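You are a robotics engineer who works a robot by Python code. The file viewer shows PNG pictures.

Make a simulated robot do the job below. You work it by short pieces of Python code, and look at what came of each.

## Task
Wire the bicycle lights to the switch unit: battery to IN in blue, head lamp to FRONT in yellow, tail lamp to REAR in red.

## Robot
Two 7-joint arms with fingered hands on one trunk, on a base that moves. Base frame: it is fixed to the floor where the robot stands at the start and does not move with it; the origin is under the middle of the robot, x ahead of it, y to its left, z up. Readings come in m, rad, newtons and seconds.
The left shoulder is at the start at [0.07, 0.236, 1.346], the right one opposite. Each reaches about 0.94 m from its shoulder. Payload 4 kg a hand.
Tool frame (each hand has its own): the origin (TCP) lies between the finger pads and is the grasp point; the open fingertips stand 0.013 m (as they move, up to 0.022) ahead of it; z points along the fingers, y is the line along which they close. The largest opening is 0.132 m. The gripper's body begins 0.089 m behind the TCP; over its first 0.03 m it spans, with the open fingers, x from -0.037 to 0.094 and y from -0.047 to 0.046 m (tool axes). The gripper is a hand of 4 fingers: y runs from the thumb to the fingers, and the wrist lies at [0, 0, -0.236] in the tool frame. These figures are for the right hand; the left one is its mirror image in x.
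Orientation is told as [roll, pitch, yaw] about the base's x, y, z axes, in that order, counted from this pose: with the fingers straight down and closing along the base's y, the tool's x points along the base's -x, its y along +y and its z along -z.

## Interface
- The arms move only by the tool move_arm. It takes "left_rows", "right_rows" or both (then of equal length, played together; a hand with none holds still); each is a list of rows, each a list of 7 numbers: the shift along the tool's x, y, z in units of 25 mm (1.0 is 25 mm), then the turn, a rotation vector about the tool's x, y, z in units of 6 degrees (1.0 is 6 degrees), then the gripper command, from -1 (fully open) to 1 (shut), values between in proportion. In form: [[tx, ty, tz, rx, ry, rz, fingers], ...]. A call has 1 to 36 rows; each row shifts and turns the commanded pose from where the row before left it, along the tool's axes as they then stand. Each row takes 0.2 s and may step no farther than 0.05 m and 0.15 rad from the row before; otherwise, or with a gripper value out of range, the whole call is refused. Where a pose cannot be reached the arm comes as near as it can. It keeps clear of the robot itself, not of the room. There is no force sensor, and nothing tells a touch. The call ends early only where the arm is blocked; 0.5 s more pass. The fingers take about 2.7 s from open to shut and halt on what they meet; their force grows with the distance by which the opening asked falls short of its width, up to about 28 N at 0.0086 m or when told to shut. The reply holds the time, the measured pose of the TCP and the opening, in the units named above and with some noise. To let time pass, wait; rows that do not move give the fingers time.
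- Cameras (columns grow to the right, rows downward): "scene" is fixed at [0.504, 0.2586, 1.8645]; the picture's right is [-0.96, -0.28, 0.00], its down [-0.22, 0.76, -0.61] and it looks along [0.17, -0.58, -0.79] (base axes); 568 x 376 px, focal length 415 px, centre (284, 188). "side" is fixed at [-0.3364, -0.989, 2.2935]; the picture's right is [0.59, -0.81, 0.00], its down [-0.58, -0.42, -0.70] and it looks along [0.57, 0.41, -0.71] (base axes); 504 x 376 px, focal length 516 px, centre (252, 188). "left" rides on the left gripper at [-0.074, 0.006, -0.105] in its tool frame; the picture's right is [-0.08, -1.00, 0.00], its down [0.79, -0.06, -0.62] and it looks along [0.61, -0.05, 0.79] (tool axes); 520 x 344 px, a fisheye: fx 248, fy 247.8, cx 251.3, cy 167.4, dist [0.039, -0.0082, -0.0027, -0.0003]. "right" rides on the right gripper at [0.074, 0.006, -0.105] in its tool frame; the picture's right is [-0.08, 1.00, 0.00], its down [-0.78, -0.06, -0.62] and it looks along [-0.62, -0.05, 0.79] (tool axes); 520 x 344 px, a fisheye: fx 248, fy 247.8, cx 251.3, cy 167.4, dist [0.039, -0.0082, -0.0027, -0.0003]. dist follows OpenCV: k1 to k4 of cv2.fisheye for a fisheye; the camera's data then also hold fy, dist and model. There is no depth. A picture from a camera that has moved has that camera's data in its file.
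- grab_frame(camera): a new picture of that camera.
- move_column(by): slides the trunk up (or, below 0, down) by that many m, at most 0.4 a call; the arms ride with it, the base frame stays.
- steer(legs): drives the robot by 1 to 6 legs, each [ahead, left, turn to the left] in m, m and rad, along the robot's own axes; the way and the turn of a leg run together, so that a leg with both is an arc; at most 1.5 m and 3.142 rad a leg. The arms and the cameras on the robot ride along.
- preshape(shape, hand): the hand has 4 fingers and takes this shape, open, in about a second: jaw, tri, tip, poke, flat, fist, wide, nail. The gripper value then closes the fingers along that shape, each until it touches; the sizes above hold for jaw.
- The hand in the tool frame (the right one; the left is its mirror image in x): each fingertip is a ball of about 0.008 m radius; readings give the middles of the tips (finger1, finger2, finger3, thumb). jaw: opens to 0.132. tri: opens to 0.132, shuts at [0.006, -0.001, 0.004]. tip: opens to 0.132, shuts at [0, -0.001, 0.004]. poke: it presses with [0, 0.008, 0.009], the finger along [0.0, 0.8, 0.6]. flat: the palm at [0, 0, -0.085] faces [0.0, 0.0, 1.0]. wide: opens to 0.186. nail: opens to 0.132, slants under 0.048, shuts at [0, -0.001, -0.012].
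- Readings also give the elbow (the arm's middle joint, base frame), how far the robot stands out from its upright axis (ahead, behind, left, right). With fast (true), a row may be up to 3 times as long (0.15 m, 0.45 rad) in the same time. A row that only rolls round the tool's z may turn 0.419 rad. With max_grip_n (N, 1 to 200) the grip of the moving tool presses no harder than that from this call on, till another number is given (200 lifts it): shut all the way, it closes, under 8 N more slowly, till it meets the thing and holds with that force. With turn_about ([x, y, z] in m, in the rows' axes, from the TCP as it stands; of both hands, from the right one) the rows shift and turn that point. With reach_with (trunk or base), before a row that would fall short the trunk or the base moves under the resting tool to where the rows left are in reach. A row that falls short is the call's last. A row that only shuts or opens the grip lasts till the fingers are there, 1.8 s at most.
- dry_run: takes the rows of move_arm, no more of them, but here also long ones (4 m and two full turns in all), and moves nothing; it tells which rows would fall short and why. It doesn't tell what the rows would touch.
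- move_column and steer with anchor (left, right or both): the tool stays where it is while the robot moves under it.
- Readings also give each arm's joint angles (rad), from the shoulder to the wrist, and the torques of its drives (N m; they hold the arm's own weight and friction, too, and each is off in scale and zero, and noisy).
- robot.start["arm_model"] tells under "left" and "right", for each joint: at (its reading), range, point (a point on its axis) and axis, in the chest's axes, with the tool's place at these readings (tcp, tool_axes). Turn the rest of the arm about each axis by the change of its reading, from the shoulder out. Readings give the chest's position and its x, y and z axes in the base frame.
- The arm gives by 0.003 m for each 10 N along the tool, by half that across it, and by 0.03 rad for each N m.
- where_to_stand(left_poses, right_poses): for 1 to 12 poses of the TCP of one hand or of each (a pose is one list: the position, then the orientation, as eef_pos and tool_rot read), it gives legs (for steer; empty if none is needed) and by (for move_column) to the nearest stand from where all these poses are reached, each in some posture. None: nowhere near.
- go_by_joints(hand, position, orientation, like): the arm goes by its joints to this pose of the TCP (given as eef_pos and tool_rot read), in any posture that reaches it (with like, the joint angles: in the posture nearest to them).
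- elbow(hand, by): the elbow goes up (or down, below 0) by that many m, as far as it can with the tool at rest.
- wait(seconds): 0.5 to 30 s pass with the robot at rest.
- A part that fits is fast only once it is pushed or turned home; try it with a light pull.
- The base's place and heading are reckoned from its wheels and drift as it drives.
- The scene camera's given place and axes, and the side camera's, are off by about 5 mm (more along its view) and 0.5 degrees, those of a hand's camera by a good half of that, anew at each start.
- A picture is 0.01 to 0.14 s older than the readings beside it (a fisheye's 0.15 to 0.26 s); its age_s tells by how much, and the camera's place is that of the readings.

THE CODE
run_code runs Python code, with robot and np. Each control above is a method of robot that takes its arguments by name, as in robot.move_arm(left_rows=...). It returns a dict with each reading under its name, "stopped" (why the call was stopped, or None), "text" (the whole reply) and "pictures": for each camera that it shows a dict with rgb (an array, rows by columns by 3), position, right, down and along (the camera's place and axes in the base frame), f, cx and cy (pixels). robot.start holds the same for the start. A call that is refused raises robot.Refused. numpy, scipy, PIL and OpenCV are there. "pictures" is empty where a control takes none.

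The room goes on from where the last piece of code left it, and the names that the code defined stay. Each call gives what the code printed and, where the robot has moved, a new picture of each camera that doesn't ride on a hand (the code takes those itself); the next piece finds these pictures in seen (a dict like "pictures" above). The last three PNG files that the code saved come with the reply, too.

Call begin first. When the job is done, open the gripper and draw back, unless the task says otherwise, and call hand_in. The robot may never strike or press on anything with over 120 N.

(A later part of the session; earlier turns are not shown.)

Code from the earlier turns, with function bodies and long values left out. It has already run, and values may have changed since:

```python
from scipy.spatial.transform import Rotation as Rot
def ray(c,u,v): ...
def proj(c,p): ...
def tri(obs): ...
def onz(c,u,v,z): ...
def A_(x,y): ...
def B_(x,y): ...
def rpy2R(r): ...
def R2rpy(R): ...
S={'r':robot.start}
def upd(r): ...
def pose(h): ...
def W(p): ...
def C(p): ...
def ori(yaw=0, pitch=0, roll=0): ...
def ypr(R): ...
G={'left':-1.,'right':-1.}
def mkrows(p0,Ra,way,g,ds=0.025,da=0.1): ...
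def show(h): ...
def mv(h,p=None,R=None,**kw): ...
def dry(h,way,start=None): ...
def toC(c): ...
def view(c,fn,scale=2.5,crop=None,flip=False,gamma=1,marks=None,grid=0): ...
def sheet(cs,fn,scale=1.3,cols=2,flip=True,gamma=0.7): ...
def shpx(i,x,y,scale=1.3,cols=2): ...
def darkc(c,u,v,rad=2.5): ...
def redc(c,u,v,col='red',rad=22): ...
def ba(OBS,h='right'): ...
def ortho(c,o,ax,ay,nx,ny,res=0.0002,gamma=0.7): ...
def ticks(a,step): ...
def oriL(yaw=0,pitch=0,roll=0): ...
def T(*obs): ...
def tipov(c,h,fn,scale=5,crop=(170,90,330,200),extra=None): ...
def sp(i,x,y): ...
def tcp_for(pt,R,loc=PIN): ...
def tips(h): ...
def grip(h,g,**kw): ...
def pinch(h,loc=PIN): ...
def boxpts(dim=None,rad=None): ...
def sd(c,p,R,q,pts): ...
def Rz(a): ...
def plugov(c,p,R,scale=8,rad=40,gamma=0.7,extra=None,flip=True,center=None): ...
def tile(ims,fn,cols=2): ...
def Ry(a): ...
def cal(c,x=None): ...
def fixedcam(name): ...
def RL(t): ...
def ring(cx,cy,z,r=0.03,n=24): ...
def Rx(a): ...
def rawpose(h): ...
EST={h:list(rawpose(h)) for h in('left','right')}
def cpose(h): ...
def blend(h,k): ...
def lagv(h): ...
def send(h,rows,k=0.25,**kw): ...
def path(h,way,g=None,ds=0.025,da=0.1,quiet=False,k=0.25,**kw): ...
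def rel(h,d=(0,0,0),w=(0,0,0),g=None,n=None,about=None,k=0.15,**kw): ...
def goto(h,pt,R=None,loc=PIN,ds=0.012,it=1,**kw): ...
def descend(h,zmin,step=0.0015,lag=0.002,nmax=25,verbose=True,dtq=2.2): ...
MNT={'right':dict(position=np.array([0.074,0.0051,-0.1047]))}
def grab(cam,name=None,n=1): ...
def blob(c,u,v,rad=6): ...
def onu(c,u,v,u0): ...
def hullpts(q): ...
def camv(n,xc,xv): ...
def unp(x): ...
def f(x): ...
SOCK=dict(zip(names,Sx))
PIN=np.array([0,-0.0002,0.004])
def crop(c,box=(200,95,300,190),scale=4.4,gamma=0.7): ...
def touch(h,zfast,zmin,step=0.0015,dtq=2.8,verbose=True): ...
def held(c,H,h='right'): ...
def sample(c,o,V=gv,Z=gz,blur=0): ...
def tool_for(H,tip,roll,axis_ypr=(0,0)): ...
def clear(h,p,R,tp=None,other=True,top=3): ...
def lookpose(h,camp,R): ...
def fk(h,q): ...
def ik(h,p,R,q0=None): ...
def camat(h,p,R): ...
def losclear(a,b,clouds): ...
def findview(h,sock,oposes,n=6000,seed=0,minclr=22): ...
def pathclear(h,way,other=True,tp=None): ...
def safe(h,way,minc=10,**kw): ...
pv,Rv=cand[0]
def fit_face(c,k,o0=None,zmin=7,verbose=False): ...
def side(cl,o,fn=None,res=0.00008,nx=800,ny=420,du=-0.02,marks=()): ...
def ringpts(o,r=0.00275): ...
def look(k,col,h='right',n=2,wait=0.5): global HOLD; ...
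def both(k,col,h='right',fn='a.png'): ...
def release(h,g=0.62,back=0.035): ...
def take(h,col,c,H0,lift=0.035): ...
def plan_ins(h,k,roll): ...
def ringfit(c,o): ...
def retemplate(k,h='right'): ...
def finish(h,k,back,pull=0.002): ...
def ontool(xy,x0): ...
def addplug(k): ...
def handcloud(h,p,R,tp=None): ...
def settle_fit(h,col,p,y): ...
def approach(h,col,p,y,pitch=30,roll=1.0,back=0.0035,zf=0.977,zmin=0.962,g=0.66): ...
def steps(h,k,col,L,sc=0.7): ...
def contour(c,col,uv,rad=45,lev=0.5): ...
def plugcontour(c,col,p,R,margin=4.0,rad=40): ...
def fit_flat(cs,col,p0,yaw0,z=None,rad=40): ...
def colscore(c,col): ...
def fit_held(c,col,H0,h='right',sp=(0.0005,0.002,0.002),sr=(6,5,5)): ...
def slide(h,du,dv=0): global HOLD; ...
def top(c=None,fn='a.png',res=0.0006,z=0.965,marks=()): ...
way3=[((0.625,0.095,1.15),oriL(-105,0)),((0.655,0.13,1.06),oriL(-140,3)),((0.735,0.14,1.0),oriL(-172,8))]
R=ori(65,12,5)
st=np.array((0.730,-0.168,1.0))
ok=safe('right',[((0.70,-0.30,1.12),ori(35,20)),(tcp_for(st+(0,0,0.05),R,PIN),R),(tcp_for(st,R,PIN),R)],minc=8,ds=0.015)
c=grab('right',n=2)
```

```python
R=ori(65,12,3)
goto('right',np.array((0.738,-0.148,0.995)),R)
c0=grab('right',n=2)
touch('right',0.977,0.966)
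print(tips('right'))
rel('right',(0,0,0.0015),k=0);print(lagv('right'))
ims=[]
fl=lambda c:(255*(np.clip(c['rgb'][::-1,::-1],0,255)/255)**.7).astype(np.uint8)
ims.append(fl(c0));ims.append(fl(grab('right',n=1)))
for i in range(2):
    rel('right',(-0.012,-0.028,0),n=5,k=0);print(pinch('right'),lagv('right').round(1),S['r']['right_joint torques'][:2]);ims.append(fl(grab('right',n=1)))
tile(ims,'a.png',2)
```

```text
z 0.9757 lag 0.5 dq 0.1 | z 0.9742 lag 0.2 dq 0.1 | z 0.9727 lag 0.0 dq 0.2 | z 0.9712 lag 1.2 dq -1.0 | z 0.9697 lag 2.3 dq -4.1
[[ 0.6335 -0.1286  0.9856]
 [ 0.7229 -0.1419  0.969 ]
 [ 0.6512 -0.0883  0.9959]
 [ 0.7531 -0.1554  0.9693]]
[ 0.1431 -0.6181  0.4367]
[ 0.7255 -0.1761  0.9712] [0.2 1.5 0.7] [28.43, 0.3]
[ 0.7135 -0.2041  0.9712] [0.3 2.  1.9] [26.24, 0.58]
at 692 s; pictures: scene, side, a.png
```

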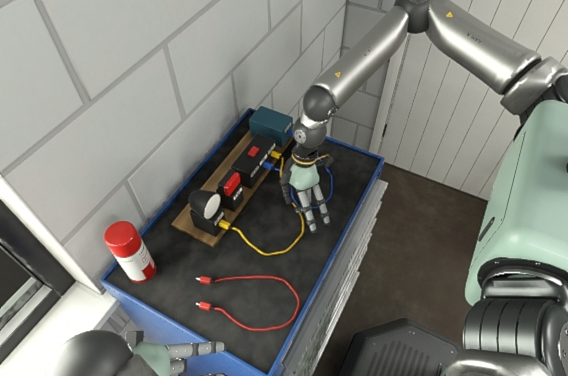

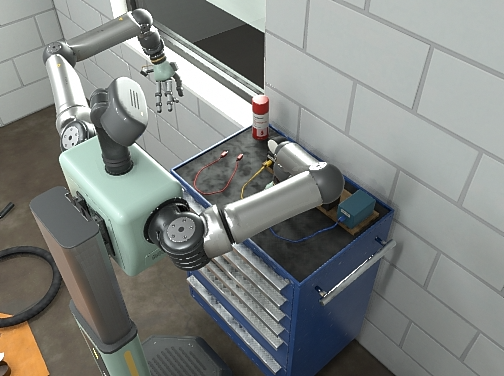

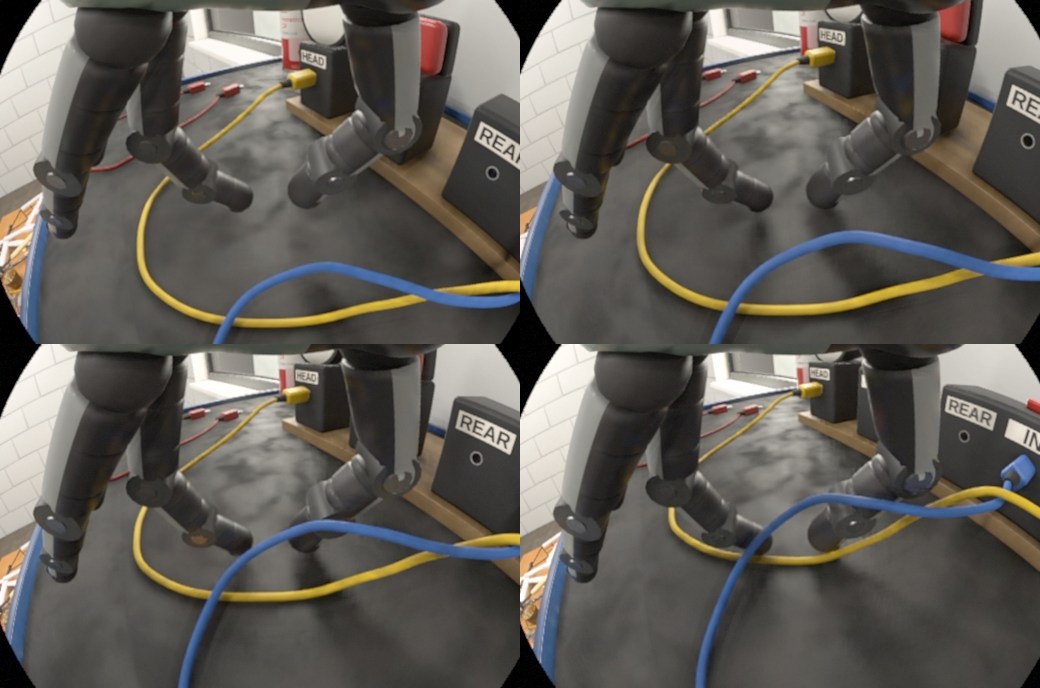

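```python
ims=[]
for i in range(3):
    rel('right',(-0.006,-0.017,0),n=4,k=0);print(pinch('right'),lagv('right').round(1),S['r']['right_joint torques'][:2]);ims.append(fl(grab('right',n=1)))
tile(ims+[ims[-1]],'a.png',2)
```

```text
[ 0.7075 -0.2211  0.9712] [-0.8  0.4  0.7] [26.41, -0.57]
[ 0.7015 -0.2381  0.9712] [0.4 1.  1.3] [26.27, -0.04]
[ 0.6955 -0.2551  0.9712] [-0.4  0.5  1.3] [25.02, -0.86]
at 695 s; pictures: scene, side, a.png
```

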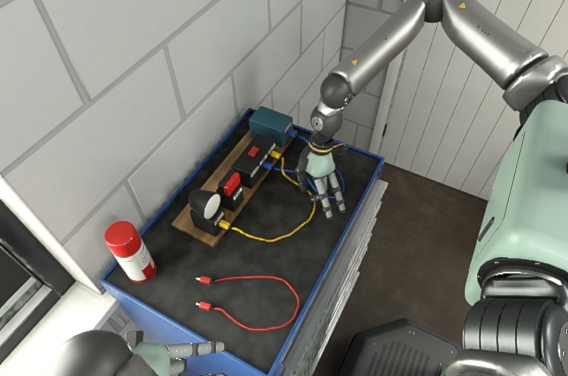

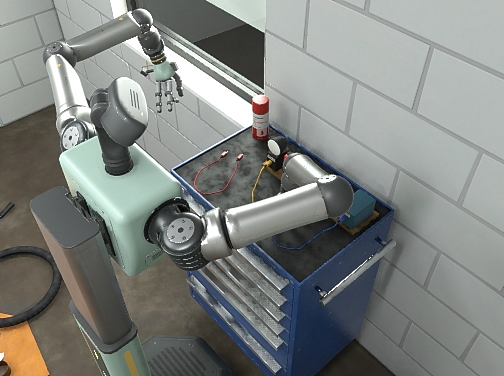

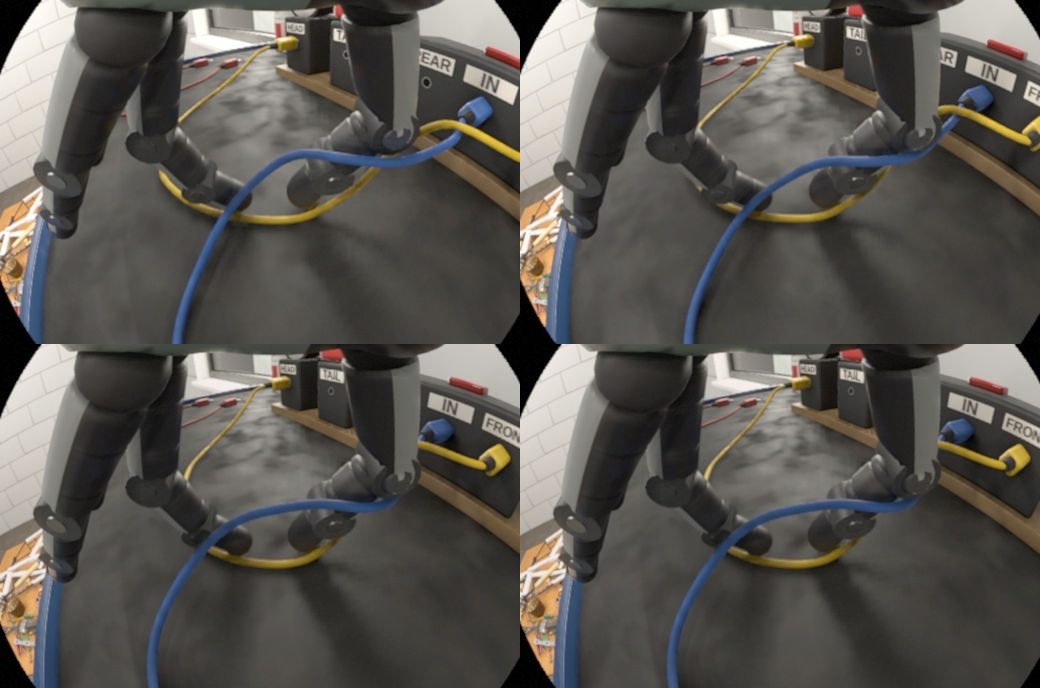

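```python
rel('right',(0,0,0.001),k=0)
rel('right',(0.018,0.05,0.003),n=6,k=0);a=fl(grab('right',n=1))
rel('right',(0.006,0.02,0.05),n=5,k=0.2);b=fl(grab('right',n=1))
tile([a,b],'b.png',2)
safe('right',[((0.72,-0.22,1.10),ori(55,15)),((0.70,-0.45,1.18),ori(20,25))],minc=10)
top()
```

```text
{'cabIN': 53.8, 'table': 59.9, 'plugIN': 67.7, 'switch': 72.1} every row is in reach
right p [ 0.7005 -0.4504  1.1804] ypr [20.  24.9  0.1] gap 0.0181 q [2.311, 1.206, -2.039, 2.157, -1.255, 0.099, 0.609] elb [ 0.37  -0.695  1.437]
   err mm [ 0.5 -0.4  0.4] lag [ 1.4 -1.2  1.3]
at 702 s; pictures: scene, side, b.png, a.png
```

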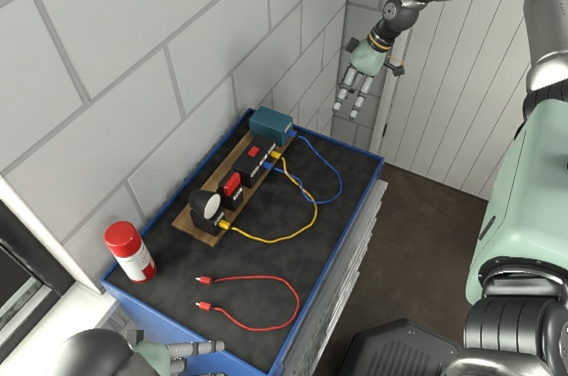

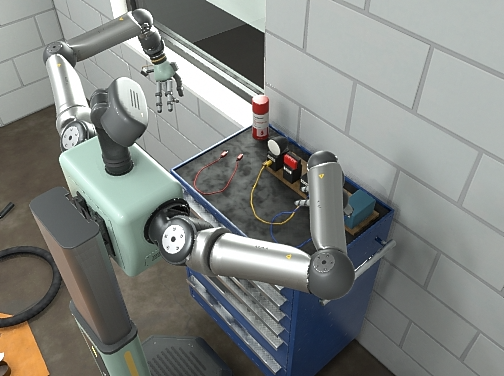

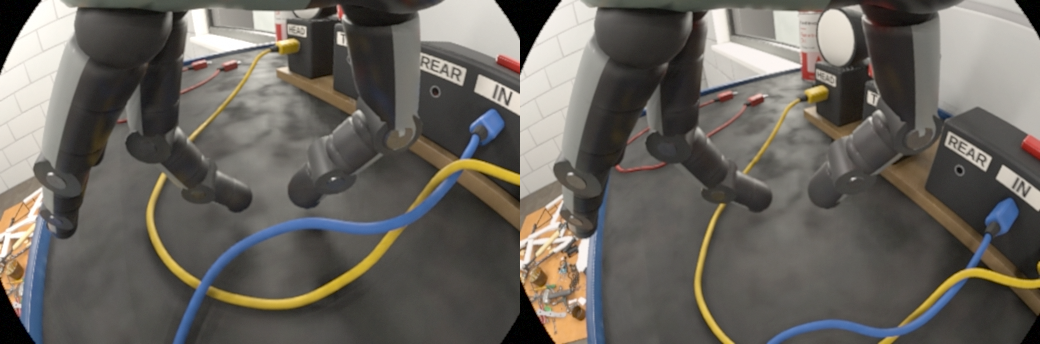

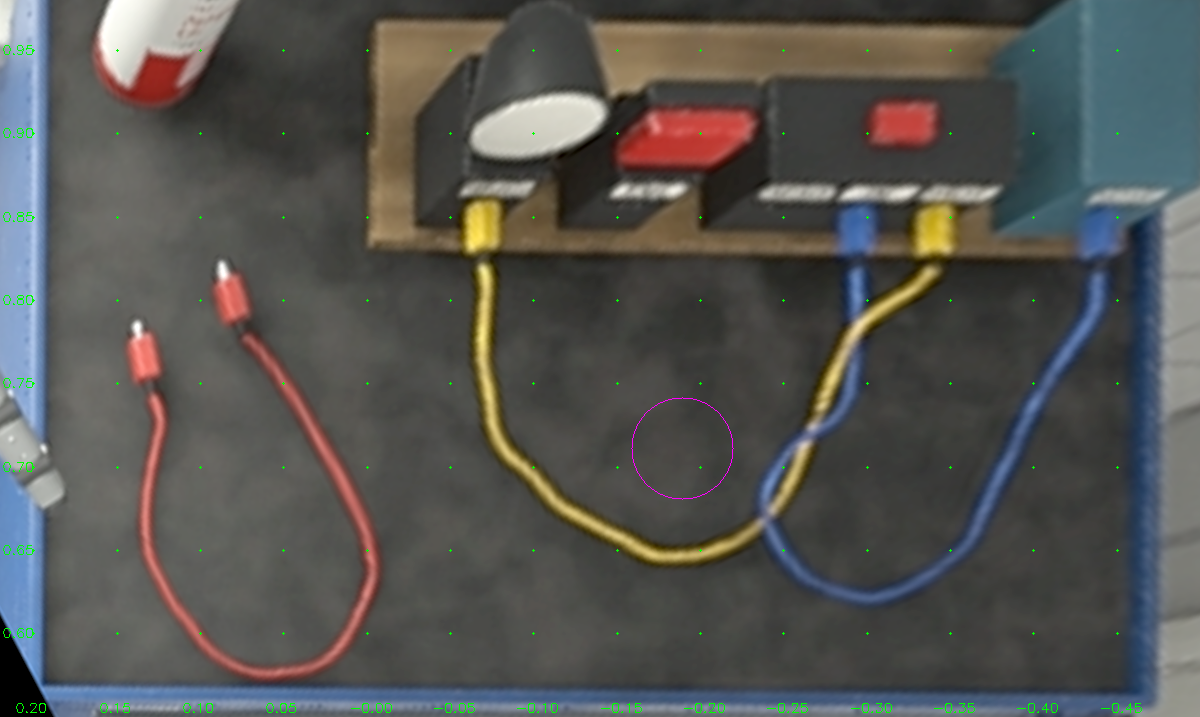

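```python
R=oriL(5,30,-1)
safe('left',[((0.72,0.20,1.12),oriL(-25,25)),(tcp_for(np.array((0.775,0.085,1.03)),R,PIN),R)],minc=8)
c=grab('left',n=2);p,y,e=fit_flat([c],'red',np.array((0.80,0.081,0.968)),13,z=0.968);print(p,y,e)
view(c,'a.png',2,flip=True,gamma=0.7)
print(tips('left'))
for yy in(y,y-8):
    R=oriL(yy,30,-1);P=tcp_for(p+Rz(yy)@(-0.004,0,0.003),R,PIN);print(clear('left',P,R,top=6))
    print((P+((tips('left')-cpose('left')[0])@cpose('left')[1])@R.T).round(4))
```

```text
{'cabHEAD': 22.0, 'headlamp': 29.6, 'head': 35.2, 'plugHEAD': 36.3} every row is in reach
left p [0.7735 0.0848 1.034 ] ypr [-175.   -30.     1.1] gap 0.0233 q [1.894, 0.785, -2.11, 2.012, -1.009, -0.417, 1.225] elb [0.507 0.317 1.419]
   err mm [0.4 0.1 0.5] lag [1.3 0.4 1.6]
[0.7927 0.0821 0.968 ] 17.10690567514038 0.1458110294843803
[[ 0.7561 -0.0198  1.0345]
 [ 0.7779  0.0664  1.0301]
 [ 0.7954 -0.0162  1.0577]
 [ 0.7733  0.1045  1.0312]]
{'table': 0.1, 'head': 2.8, 'cabHEAD': 14.6, 'board': 15.6, 'plugHEAD': 20.0, 'headlamp': 22.8}
[[ 0.7921 -0.0258  0.9749]
 [ 0.7952  0.063   0.9706]
 [ 0.8297 -0.014   0.9981]
 [ 0.7826  0.0994  0.9717]]
{'table': 0.1, 'head': 11.4, 'plugHEAD': 16.0, 'cabHEAD': 17.3, 'board': 17.6, 'headlamp': 28.7}
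[[ 0.7771 -0.0247  0.9749]
 [ 0.7925  0.0629  0.9706]
 [ 0.816  -0.0182  0.9981]
 [ 0.7851  0.1006  0.9717]]
at 707 s; pictures: scene, side, a.png
```

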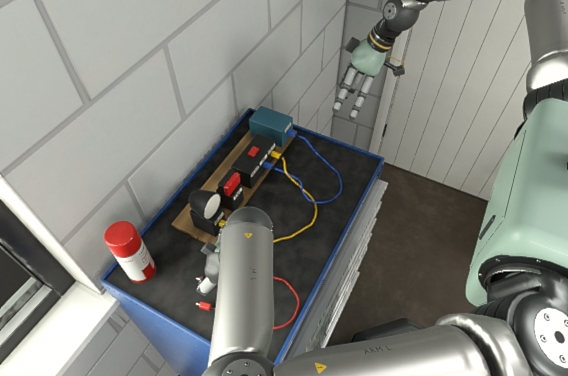

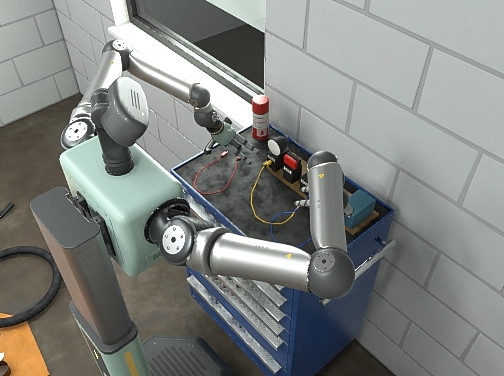

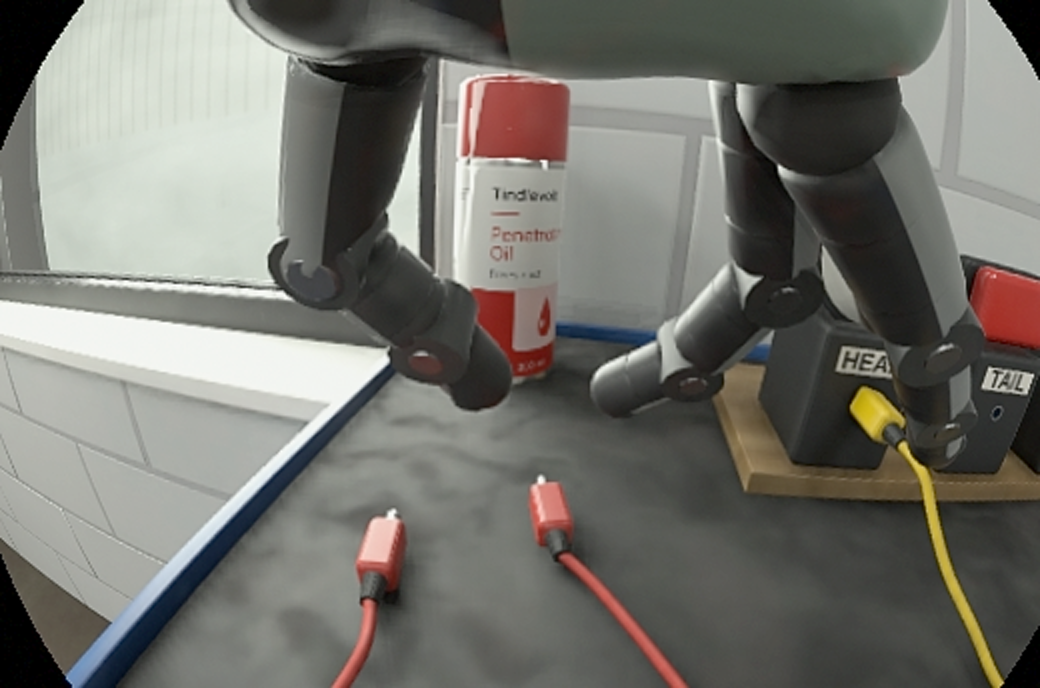

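```python
R=oriL(7,30,-1)
pt=p+Rz(y)@(-0.002,0,0)
ok=safe('left',[(tcp_for(np.r_[pt[:2],1.01],R,PIN)+(-0.008,0.003,0),R),(tcp_for(np.r_[pt[:2],0.985],R,PIN),R)],minc=6,ds=0.008)
if ok:
    touch('left',0.977,0.962)
    grip('left',0.8);grip('left',1);upd(robot.wait(seconds=0.6))
    a=fl(grab('left',n=2))
    rel('left',(0,0,0.005),n=2,k=0)
    R2=oriL(3,30,-1);goto('left',np.array((0.755,0.068,0.976)),R2,ds=0.008)
    touch('left',0.974,0.9705)
    grip('left',0.76);grip('left',0.66);upd(robot.wait(seconds=0.6))
    rel('left',(-0.005,0,0.028),n=6,k=0.2)
    c=grab('left',n=2);tile([a,fl(c)],'a.png',2)
    p,y,e=fit_flat([c],'red',np.array((0.757,0.068,0.968)),5,z=0.968);print(p,y,e)
```

```text
{'cabHEAD': 10.1, 'head': 12.7, 'plugHEAD': 14.0, 'table': 14.1} every row is in reach
left p [0.7891 0.0815 0.9881] ypr [-173.   -29.9    1. ] gap 0.0233 q [1.777, 0.728, -2.124, 1.904, -0.934, -0.475, 1.204] elb [0.524 0.307 1.392]
   err mm [ 0.3  0.4 -0.3] lag [ 1.   1.1 -0.9]
z 0.9755 lag -0.7 dq -1.0 | z 0.9740 lag -0.4 dq -0.4 | z 0.9725 lag -1.0 dq -0.5 | z 0.9710 lag 0.6 dq -2.3 | z 0.9695 lag 2.0 dq -3.5
z 0.9725 lag 3.2 dq -1.0
[0.7611 0.0663 0.968 ] 3.2694430696686307 0.20844697751560481
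at 722 s; pictures: scene, side, a.png
```

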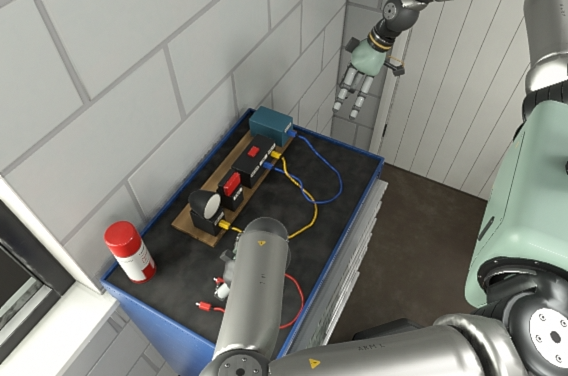

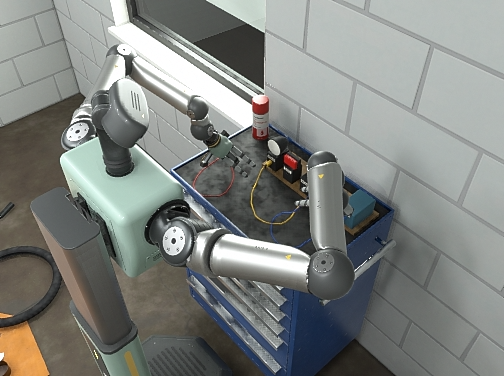

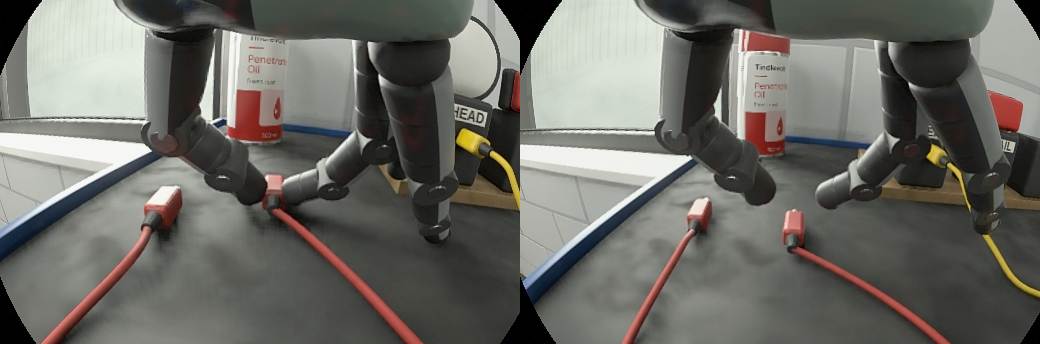

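```python
c,HOLD0,p,y,d=approach('left','red',p,y,back=0.004)
view(c,'a.png',3,(130,90,390,260),flip=False,gamma=0.7)
tile([plugov(c,*held(c,HOLD0,'left'),scale=7,rad=45)],'b.png',1)
```

```text
fit [0.7589 0.0661 0.968 ] 3.2 0.26
fit [0.76   0.0665 0.968 ] 3.2 0.24
z 0.9754 lag 0.0 dq -0.6 | z 0.9739 lag -0.8 dq 0.2 | z 0.9724 lag 0.5 dq -0.4 | z 0.9709 lag 1.8 dq -1.7 | z 0.9694 lag 3.5 dq -3.5
plug-pinch in plug axes mm [ 1.7  0.5 -4.8] yaw 2.9 [-176.7  -30.     1. ] lag [ 2.4 -0.8  3.5] 0.2
at 729 s; pictures: scene, side, a.png, b.png
```

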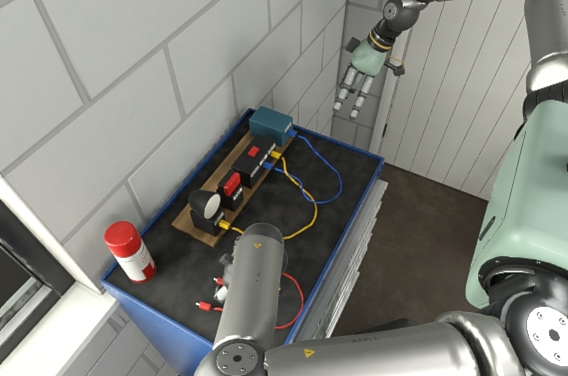

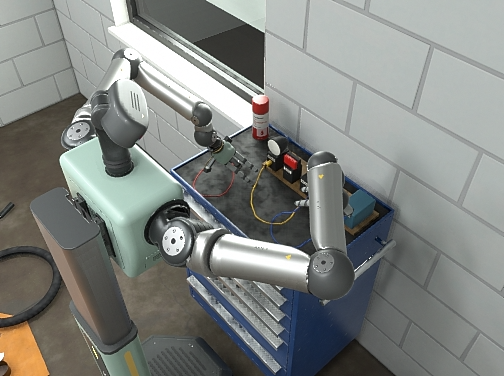

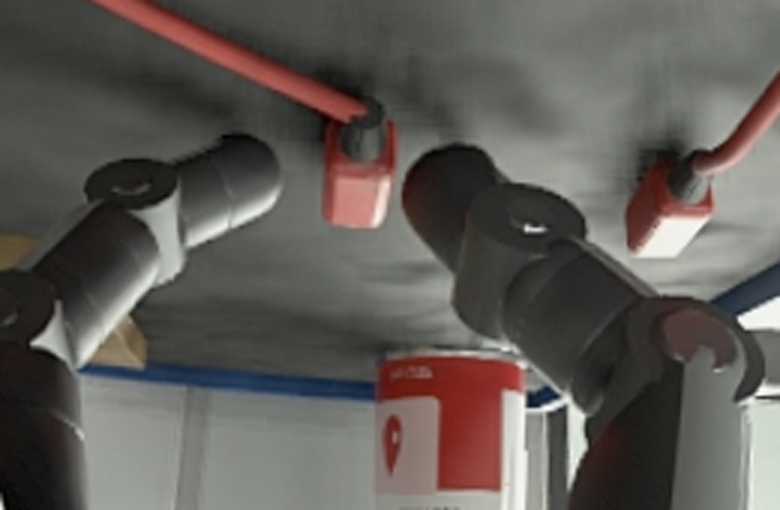

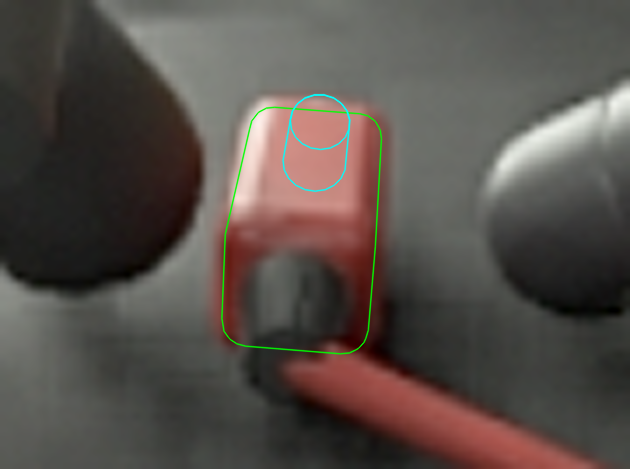

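```python
rel('left',(0,0,0.006),n=2,k=0);rel('left',(-0.0022,0.0008,0),k=0)
touch('left',0.9755,0.9712,step=0.001)
c,HOLD0,p,y,d=settle_fit('left','red',p,y)
tile([plugov(c,*held(c,HOLD0,'left'),scale=7,rad=45)],'b.png',1);print(tips('left'))
```

```text
z 0.9744 lag 1.0 dq 0.0 | z 0.9734 lag 2.1 dq 0.3 | z 0.9724 lag -0.3 dq -1.4 | z 0.9714 lag 0.6 dq -2.3 | z 0.9704 lag 1.8 dq -2.1
plug-pinch in plug axes mm [ 3.4 -0.3 -4.8] yaw 2.9 [-176.7  -30.     1. ] lag [ 0.8 -0.8  1.8] 0.21
[[ 0.7312 -0.0369  0.9744]
 [ 0.7547  0.0483  0.9697]
 [ 0.7718 -0.0329  0.9962]
 [ 0.7536  0.0874  0.9706]]
at 733 s; pictures: scene, side, b.png
```

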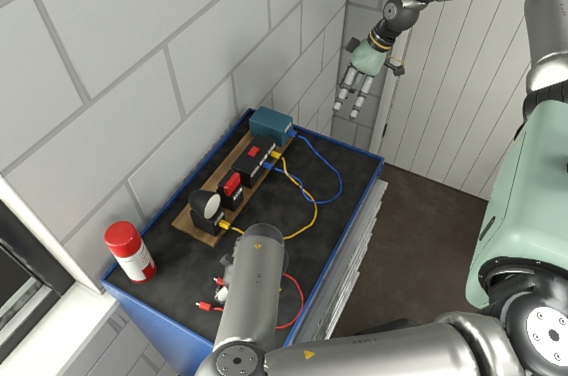

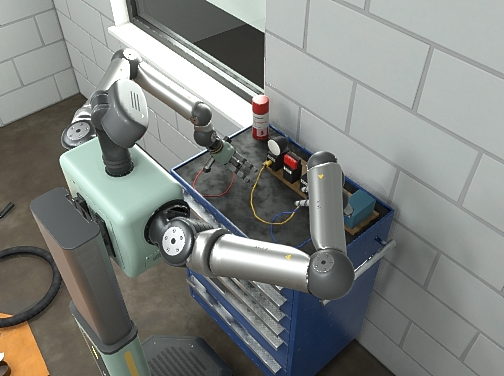

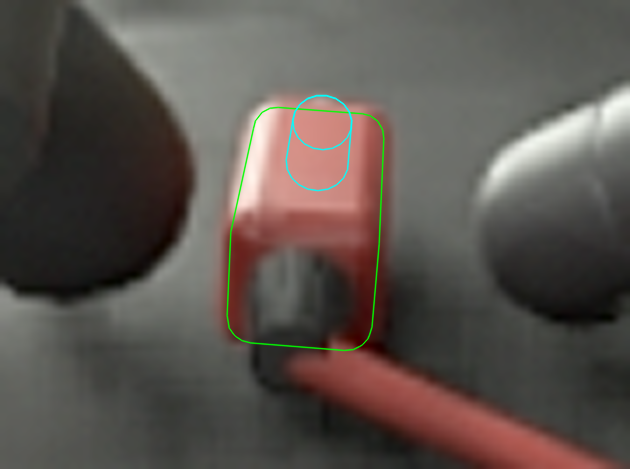

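```python
HOLD,c2=take('left','red',c,HOLD0)
print(HOLD[0],ypr(HOLD[1]),HOLD0[0],ypr(HOLD0[1]))
for r in(-15,-22,-28,-34):
    print(r);ops=plan_ins('left','REAR',r)
```

```text
0.0134 [[-0.0225, 0.0758, 0.0037], [0.0006, 0.0121, 0.0041], [0.0234, 0.0762, 0.0041], [-0.0004, -0.0142, 0.003]] [ 1.9314 -1.1211  0.0622]
shift in the grip [-0.05 -1.63  0.77  3.17 -0.61 -3.3   1.  ] 0.26
[0.0009 0.0011 0.0092] [-176.2988  -29.467    -2.1906] [ 0.0005 -0.0006  0.0099] [179.8883 -29.9911  -0.9146]
-15
seated clearance {'switch': 0.5, 'button': 3.7, 'plugFRONT': 7.3, 'cabFRONT': 12.1} [-166.6143  -26.7365   21.359 ]
-22
seated clearance {'button': 6.5, 'switch': 8.1, 'plugFRONT': 16.1, 'plugIN': 19.1} [-163.3374  -24.9191   28.8707]
-28
seated clearance {'switch': 8.4, 'button': 10.9, 'plugIN': 23.8, 'plugFRONT': 24.0} [-160.794   -23.0695   35.1194]
-34
seated clearance {'switch': 8.4, 'button': 15.5, 'board': 24.0, 'tail': 24.5} [-158.5159  -20.9814   41.188 ]
at 738 s; pictures: scene, side, a.png
```

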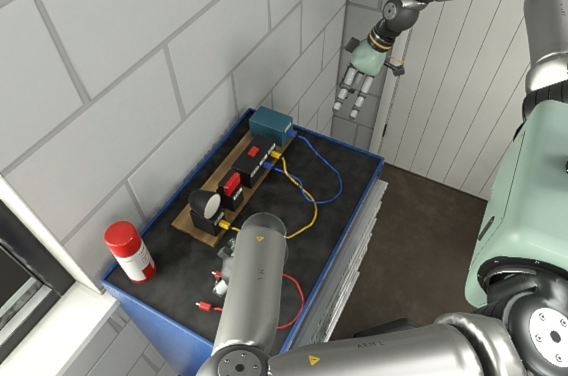

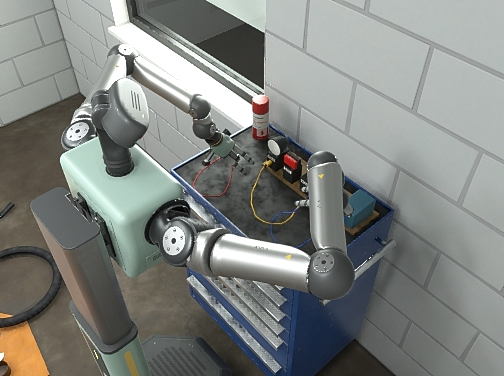

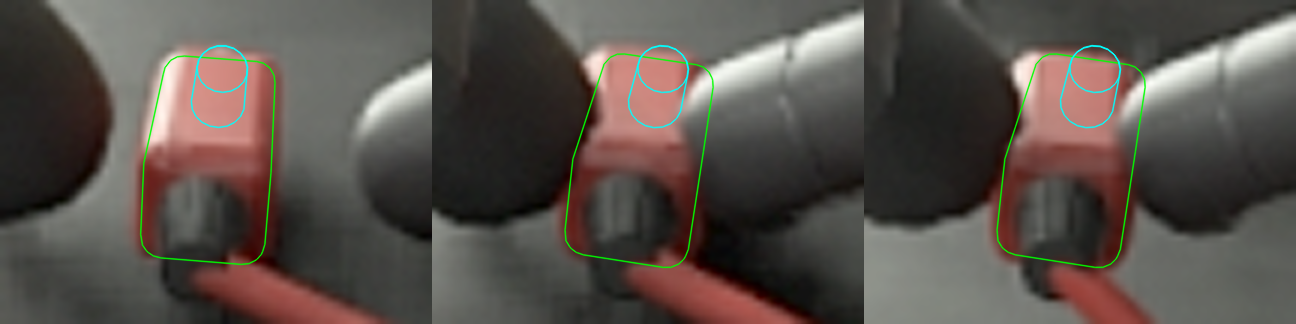

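```python
ims=[]
for dy in(0,0.0005,0.001):
    H=(HOLD0[0]+(0.0002,dy,-0.0008),HOLD0[1]);ims.append(plugov(c2,*held(c2,H,'left'),scale=8,rad=30))
tile(ims,'a.png',3)
```

```text
at 738 s; pictures: a.png
```

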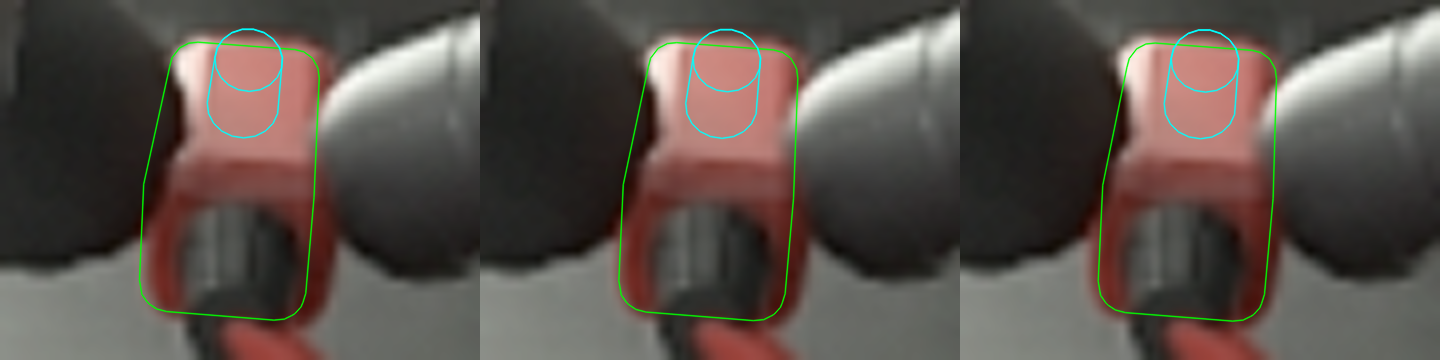

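```python
HOLD=(HOLD0[0]+(0.0002,0.0009,-0.0008),HOLD0[1]@Rz(0.7))
ops=plan_ins('left','REAR',-32)
P0,R0=cpose('left')
ok=safe('left',[(P0+(-0.015,0,0.05),R0),(np.array((0.745,-0.10,1.06)),ops[0][1]),(ops[0][0]+(-0.02,0,0.01),ops[0][1]),ops[0]],minc=10,ds=0.012)
c=grab('left',n=2);view(c,'a.png',2,flip=True,gamma=0.7)
robot.preshape(shape='jaw',hand='right');G['right']=-1;grip('right',0.85);print(S['r']['right_fingertips'])
res=findview('right',SOCK['REAR'],ops)
```

```text
seated clearance {'switch': 9.1, 'button': 15.8, 'tail': 22.5, 'plugIN': 23.8} [-163.2293  -25.2325   36.8516]
{'cabIN': 25.5, 'cabHEAD': 25.6, 'plugIN': 28.8, 'table': 29.3} every row is in reach
resync left [-1.0673  0.7881 -0.9433] [  46.2332  -93.0336 -143.4723]
left p [ 0.778  -0.2103  1.0163] ypr [-163.2  -25.6   36.6] gap 0.013 q [1.606, 0.421, -1.934, 1.834, -0.55, -0.471, 1.349] elb [0.579 0.208 1.345]
   err mm [-1.1  0.8 -0.9] lag [0. 0. 0.]
[[0.0228, 0.0124, 0.0048], [0.0001, 0.0133, 0.0047], [-0.0225, 0.0126, 0.0041], [0.0003, -0.0149, 0.0027]]
0.268 [ 0.7036 -0.3068  1.0198] [-17. -26.  55.] 27.3 [ 1.82  1.17 -2.33  2.14 -0.21 -0.08 -1.65] cam [ 0.7114 -0.4213  1.0781]
0.27 [ 0.7586 -0.3489  1.1142] [  1.   3. 114.] 25.5 [ 1.06  0.95 -2.08  1.43  1.33  0.59 -1.39] cam [ 0.7762 -0.4644  1.0602]
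0.272 [ 0.7307 -0.3137  1.0988] [-13.   3. 103.] 25.5 [ 1.17  1.08 -2.22  1.86  1.1   0.26 -1.95] cam [ 0.7155 -0.4376  1.0673]
0.291 [ 0.7099 -0.3417  1.0623] [ 2. 12. 90.] 31.3 [ 1.21  1.15 -2.21  1.69  0.91  0.63 -2.03] cam [ 0.7276 -0.4692  1.0622]
at 749 s; pictures: scene, side, a.png
```

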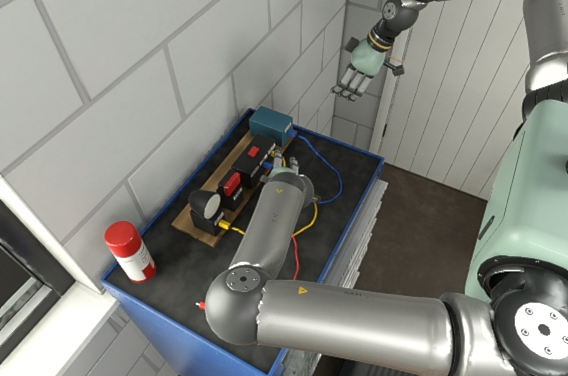

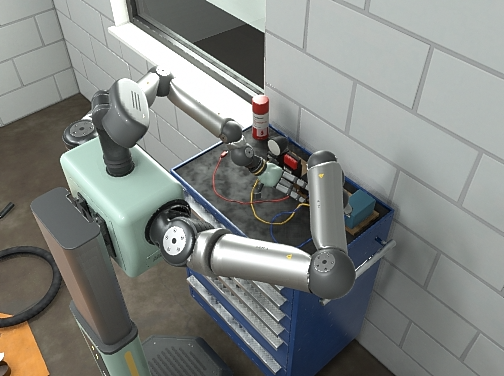

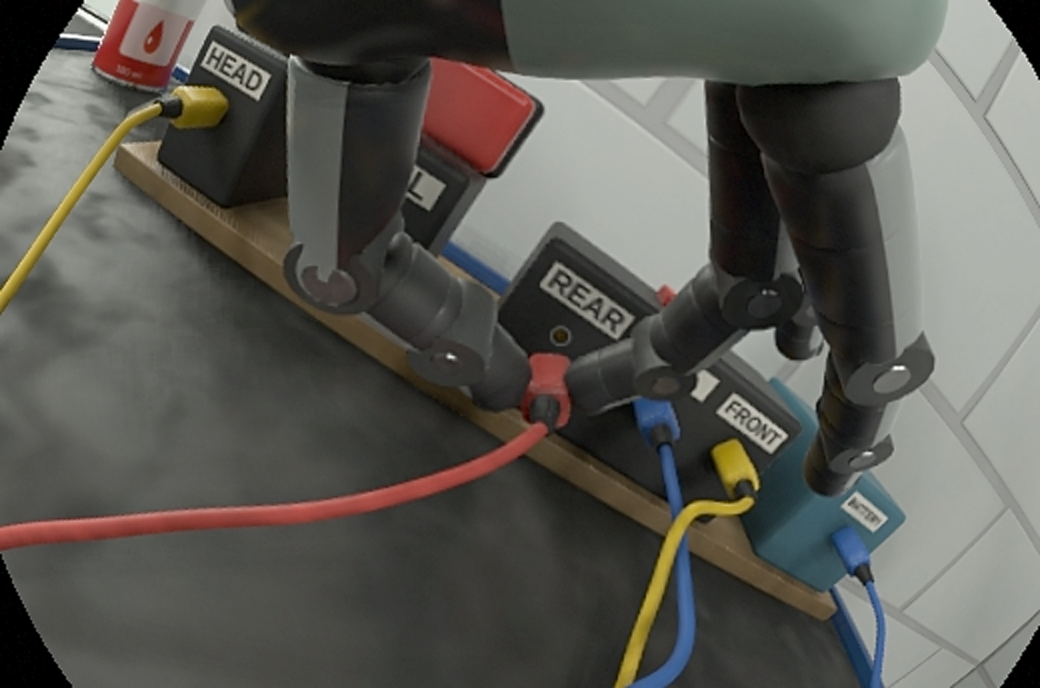

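```python
print(S['r']['left_eef_pos'],S['r']['left_tool_rot'],lagv('left'))
print(pv,ypr(Rv))
```

```text
[0.7164, -0.369, 1.0163] [0.641, 0.442, -3.062] [0.0346 0.3143 0.    ]
[ 0.7107 -0.2779  1.0347] [-129.9369   24.5779   21.8697]
at 749 s; pictures: none, as the robot has not moved
```

```python
ang=lambda A,B:np.degrees(Rot.from_matrix(A@B.T).as_rotvec()).round(2)
print(ang(rawpose('left')[1],EST['left'][1]),ang(rawpose('left')[1],ops[0][1]),np.linalg.det(EST['left'][1]),np.linalg.det(ops[0][1]))
print(EST['left'][1]@EST['left'][1].T)
print(ang(rawpose('right')[1],EST['right'][1]))
```

```text
[-0.02  0.23 -0.09] [  45.85  -93.05 -143.51] 1.0000000000000184 1.0000000000000173
[[ 1. -0.  0.]
 [-0.  1. -0.]
 [ 0. -0.  1.]]
[ 106.29   39.57 -135.91]
at 749 s; pictures: none, as the robot has not moved
```

```python
R0=np.diag([-1.,1,-1])
print(ang(rawpose('left')[1],ops[0][1]),ang(rawpose('right')[1],EST['right'][1]))
EST['left']=[ops[0][0].copy(),ops[0][1].copy()]
for i in range(2):upd(robot.wait(seconds=0.5));blend('left',0.25)
show('left');print(lagv('left'),ypr(ori(10,20,5)))
res=findview('right',SOCK['REAR'],ops,n=9000)
# mirrored left view pose
M=np.diag([1.,-1,1]);Mx=np.diag([-1.,1,1])
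for up in(0,10,16):
    pr=SOCK['REAR']+Rx(-up)@M@(pv-SOCK['BAT']);Rr=Rx(-up)@M@Rv@Mx
    print(up,pr,ypr(Rr).round(0),'cam',pr+Rr@MNT['right']['position'],[clear('right',pr,Rr,other=o,top=2) for o in ops],ik('right',pr,Rr,[2.1,0.6,-2.1,1.8,-0.9,0.0,0.3]))
```

```text
[ 0.13 -0.06 -0.01] [0.28 0.3  0.29]
left p [ 0.7786 -0.2107  1.0168] ypr [-163.3  -25.3   36.8] gap 0.013 q [1.606, 0.421, -1.934, 1.834, -0.55, -0.473, 1.349] elb [0.579 0.208 1.345]
[-0.5507  0.5691 -0.5306] [10. 20.  5.]
0.239 [ 0.766  -0.314   1.0977] [60. 69. 45.] 29.2 [ 1.52  0.75 -1.97  1.08 -0.48  1.45 -0.6 ] cam [ 0.7782 -0.4351  1.0558]
0.239 [ 0.7864 -0.3044  1.1085] [128.  49. -78.] 22.0 [ 1.52  1.17 -2.21  1.98  0.47  0.05 -0.99] cam [ 0.7417 -0.4163  1.0632]
0.24 [ 0.7331 -0.3116  1.0984] [26. 72. 72.] 28.6 [ 1.31  0.97 -1.77  1.37 -0.14  1.28 -0.27] cam [ 0.7234 -0.4256  1.0397]
0.241 [ 0.7212 -0.3398  1.0208] [158.  45. -45.] 23.8 [ 1.71  0.87 -2.34  1.42 -0.2   1.1  -1.35] cam [ 0.7861 -0.4509  1.0184]
0 [ 0.7107 -0.3414  1.0349] [143.  53. -31.] cam [ 0.7675 -0.4566  1.0283] [{'cabBAT': 34.5, 'plugBAT': 39.3}, {'cabBAT': 34.5, 'plugBAT': 39.3}, {'cabBAT': 34.5, 'plugBAT': 39.3}] (array([ 1.7651,  0.856 , -2.3545,  1.436 , -0.3076,  1.1303, -1.1792]), np.float64(0.0007614770319568514))
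10 [ 0.7107 -0.3353  1.0564] [134.  46. -19.] cam [ 0.7675 -0.45    1.0699] [{'hand': 37.9, 'bat': 52.3}, {'hand': 48.6, 'bat': 52.3}, {'bat': 52.3, 'cabBAT': 53.1}] (array([ 1.8758,  0.8332, -2.3062,  1.5175, -0.5877,  1.0054, -1.2273]), np.float64(0.0007988268820748956))
16 [ 0.7107 -0.33    1.0687] [131.  42. -13.] cam [ 0.7675 -0.4426  1.0941] [{'hand': 36.5, 'cabFRONT': 61.6}, {'hand': 45.8, 'cabFRONT': 61.6}, {'hand': 51.9, 'cabFRONT': 61.6}] (array([ 1.9549,  0.7917, -2.3287,  1.561 , -0.6528,  0.9501, -1.1822]), np.float64(0.000644939030472631))
at 750 s; pictures: scene, side
```

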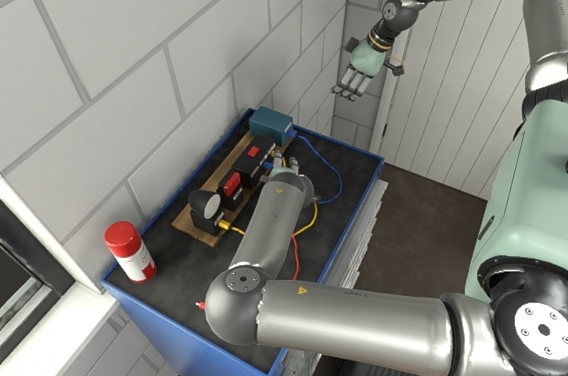

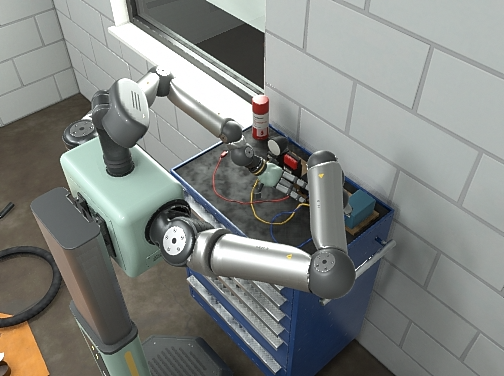

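```python
up=15;pr=SOCK['REAR']+Rx(-up)@M@(pv-SOCK['BAT'])+(0.004,0,0);Rr=Rx(-up)@M@Rv@Mx
ok=safe('right',[((0.69,-0.43,1.17),ori(70,35)),(pr+(-0.01,-0.06,0.05),Rr),(pr,Rr)],minc=12,ds=0.015)
t=retemplate('REAR','left')
d,im=both('REAR','red','left');tile(im,'a.png')
view(grab('right',n=2),'b.png',2,flip=True,gamma=0.7)
from PIL import Image as _I;_I.fromarray(t).save('c.png')
```

```text
{'hand': 35.7, 'cabFRONT': 57.9, 'bat': 58.2, 'plugBAT': 65.3} every row is in reach
right p [ 0.7153 -0.3307  1.0668] ypr [131.1  42.7 -14.3] gap 0.0099 q [1.82, 0.829, -2.103, 1.51, -0.874, 0.909, -1.323] elb [ 0.503 -0.616  1.393]
   err mm [0.6 0.3 0.2] lag [1.8 0.8 0.5]
ring shift [ 0.  -0.9 -0.2] [ 0.836  -0.22    1.0108]
tip-socket mm [-31.34   4.61   0.27] socket off [ 0.1  0.3 -0.3] lag [-0.4  0.7 -0.6] tq [19.47, 1.65, 11.92, 0.37]
at 756 s; pictures: scene, side, a.png, b.png, c.png
```

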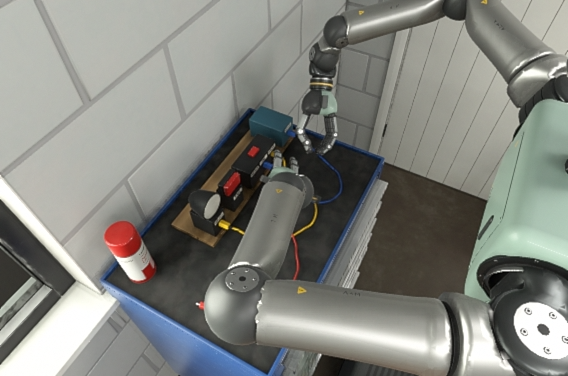

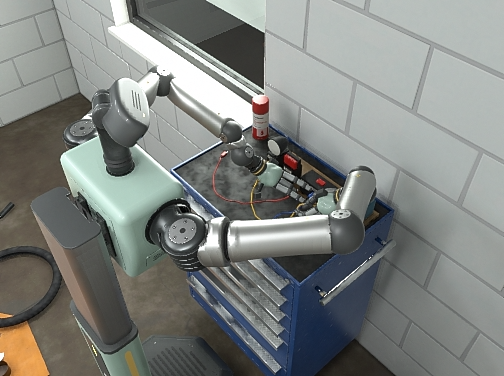

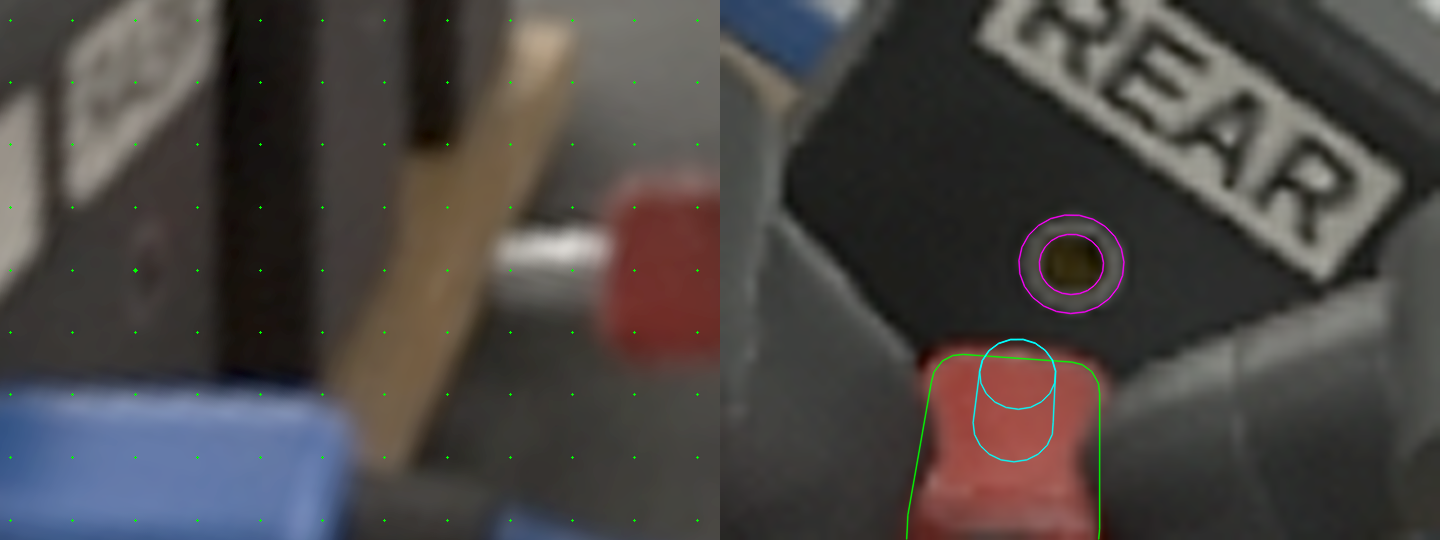

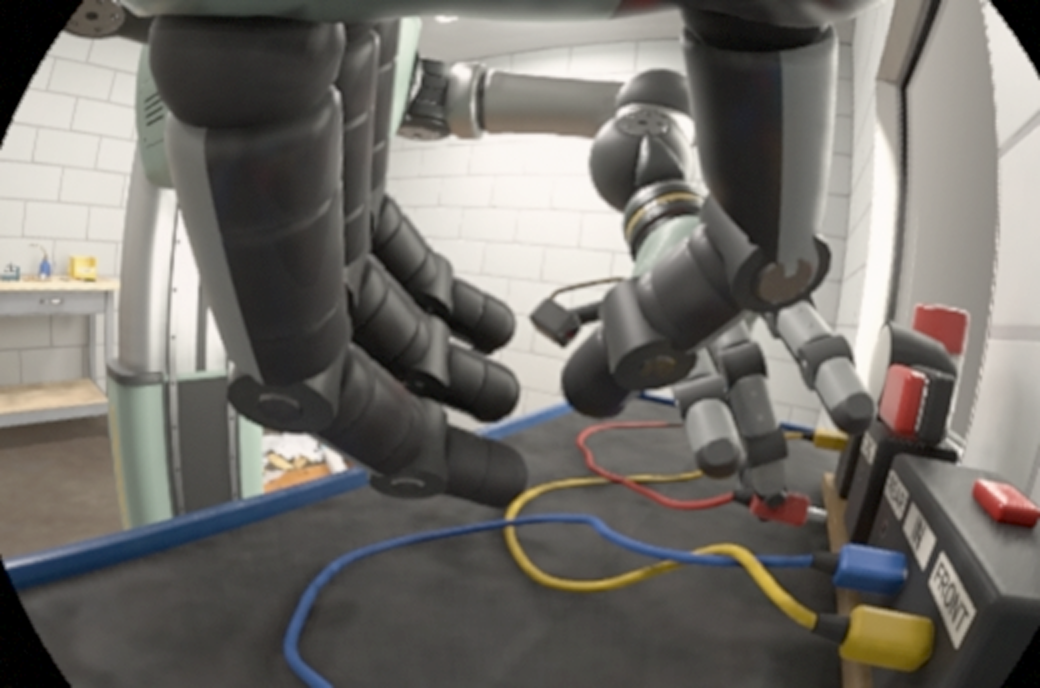

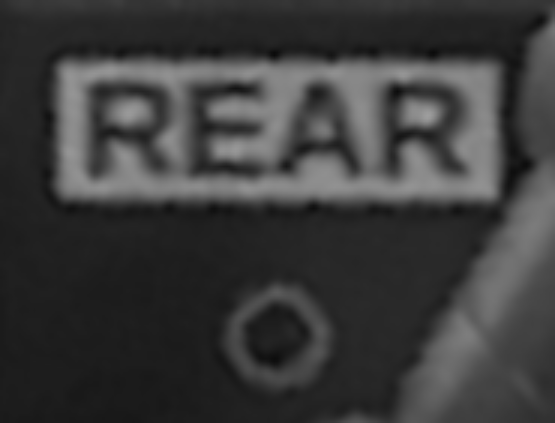

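```python
rel('left',(0.008,-0.0045,0),n=3,k=0.1)
rel('left',(0.011,0,0),n=3,k=0.1)
d,im=both('REAR','red','left');tile(im,'a.png')
view(grab('right',n=2),'b.png',5,(30,50,190,170),flip=True,gamma=0.7)
```

```text
tip-socket mm [-11.84  -1.76   1.09] socket off [-0.3  1.9 -1.1] lag [-0.1 -2.4  0.6] tq [19.69, 1.6, 12.06, 0.12]
at 759 s; pictures: scene, side, a.png, b.png
```

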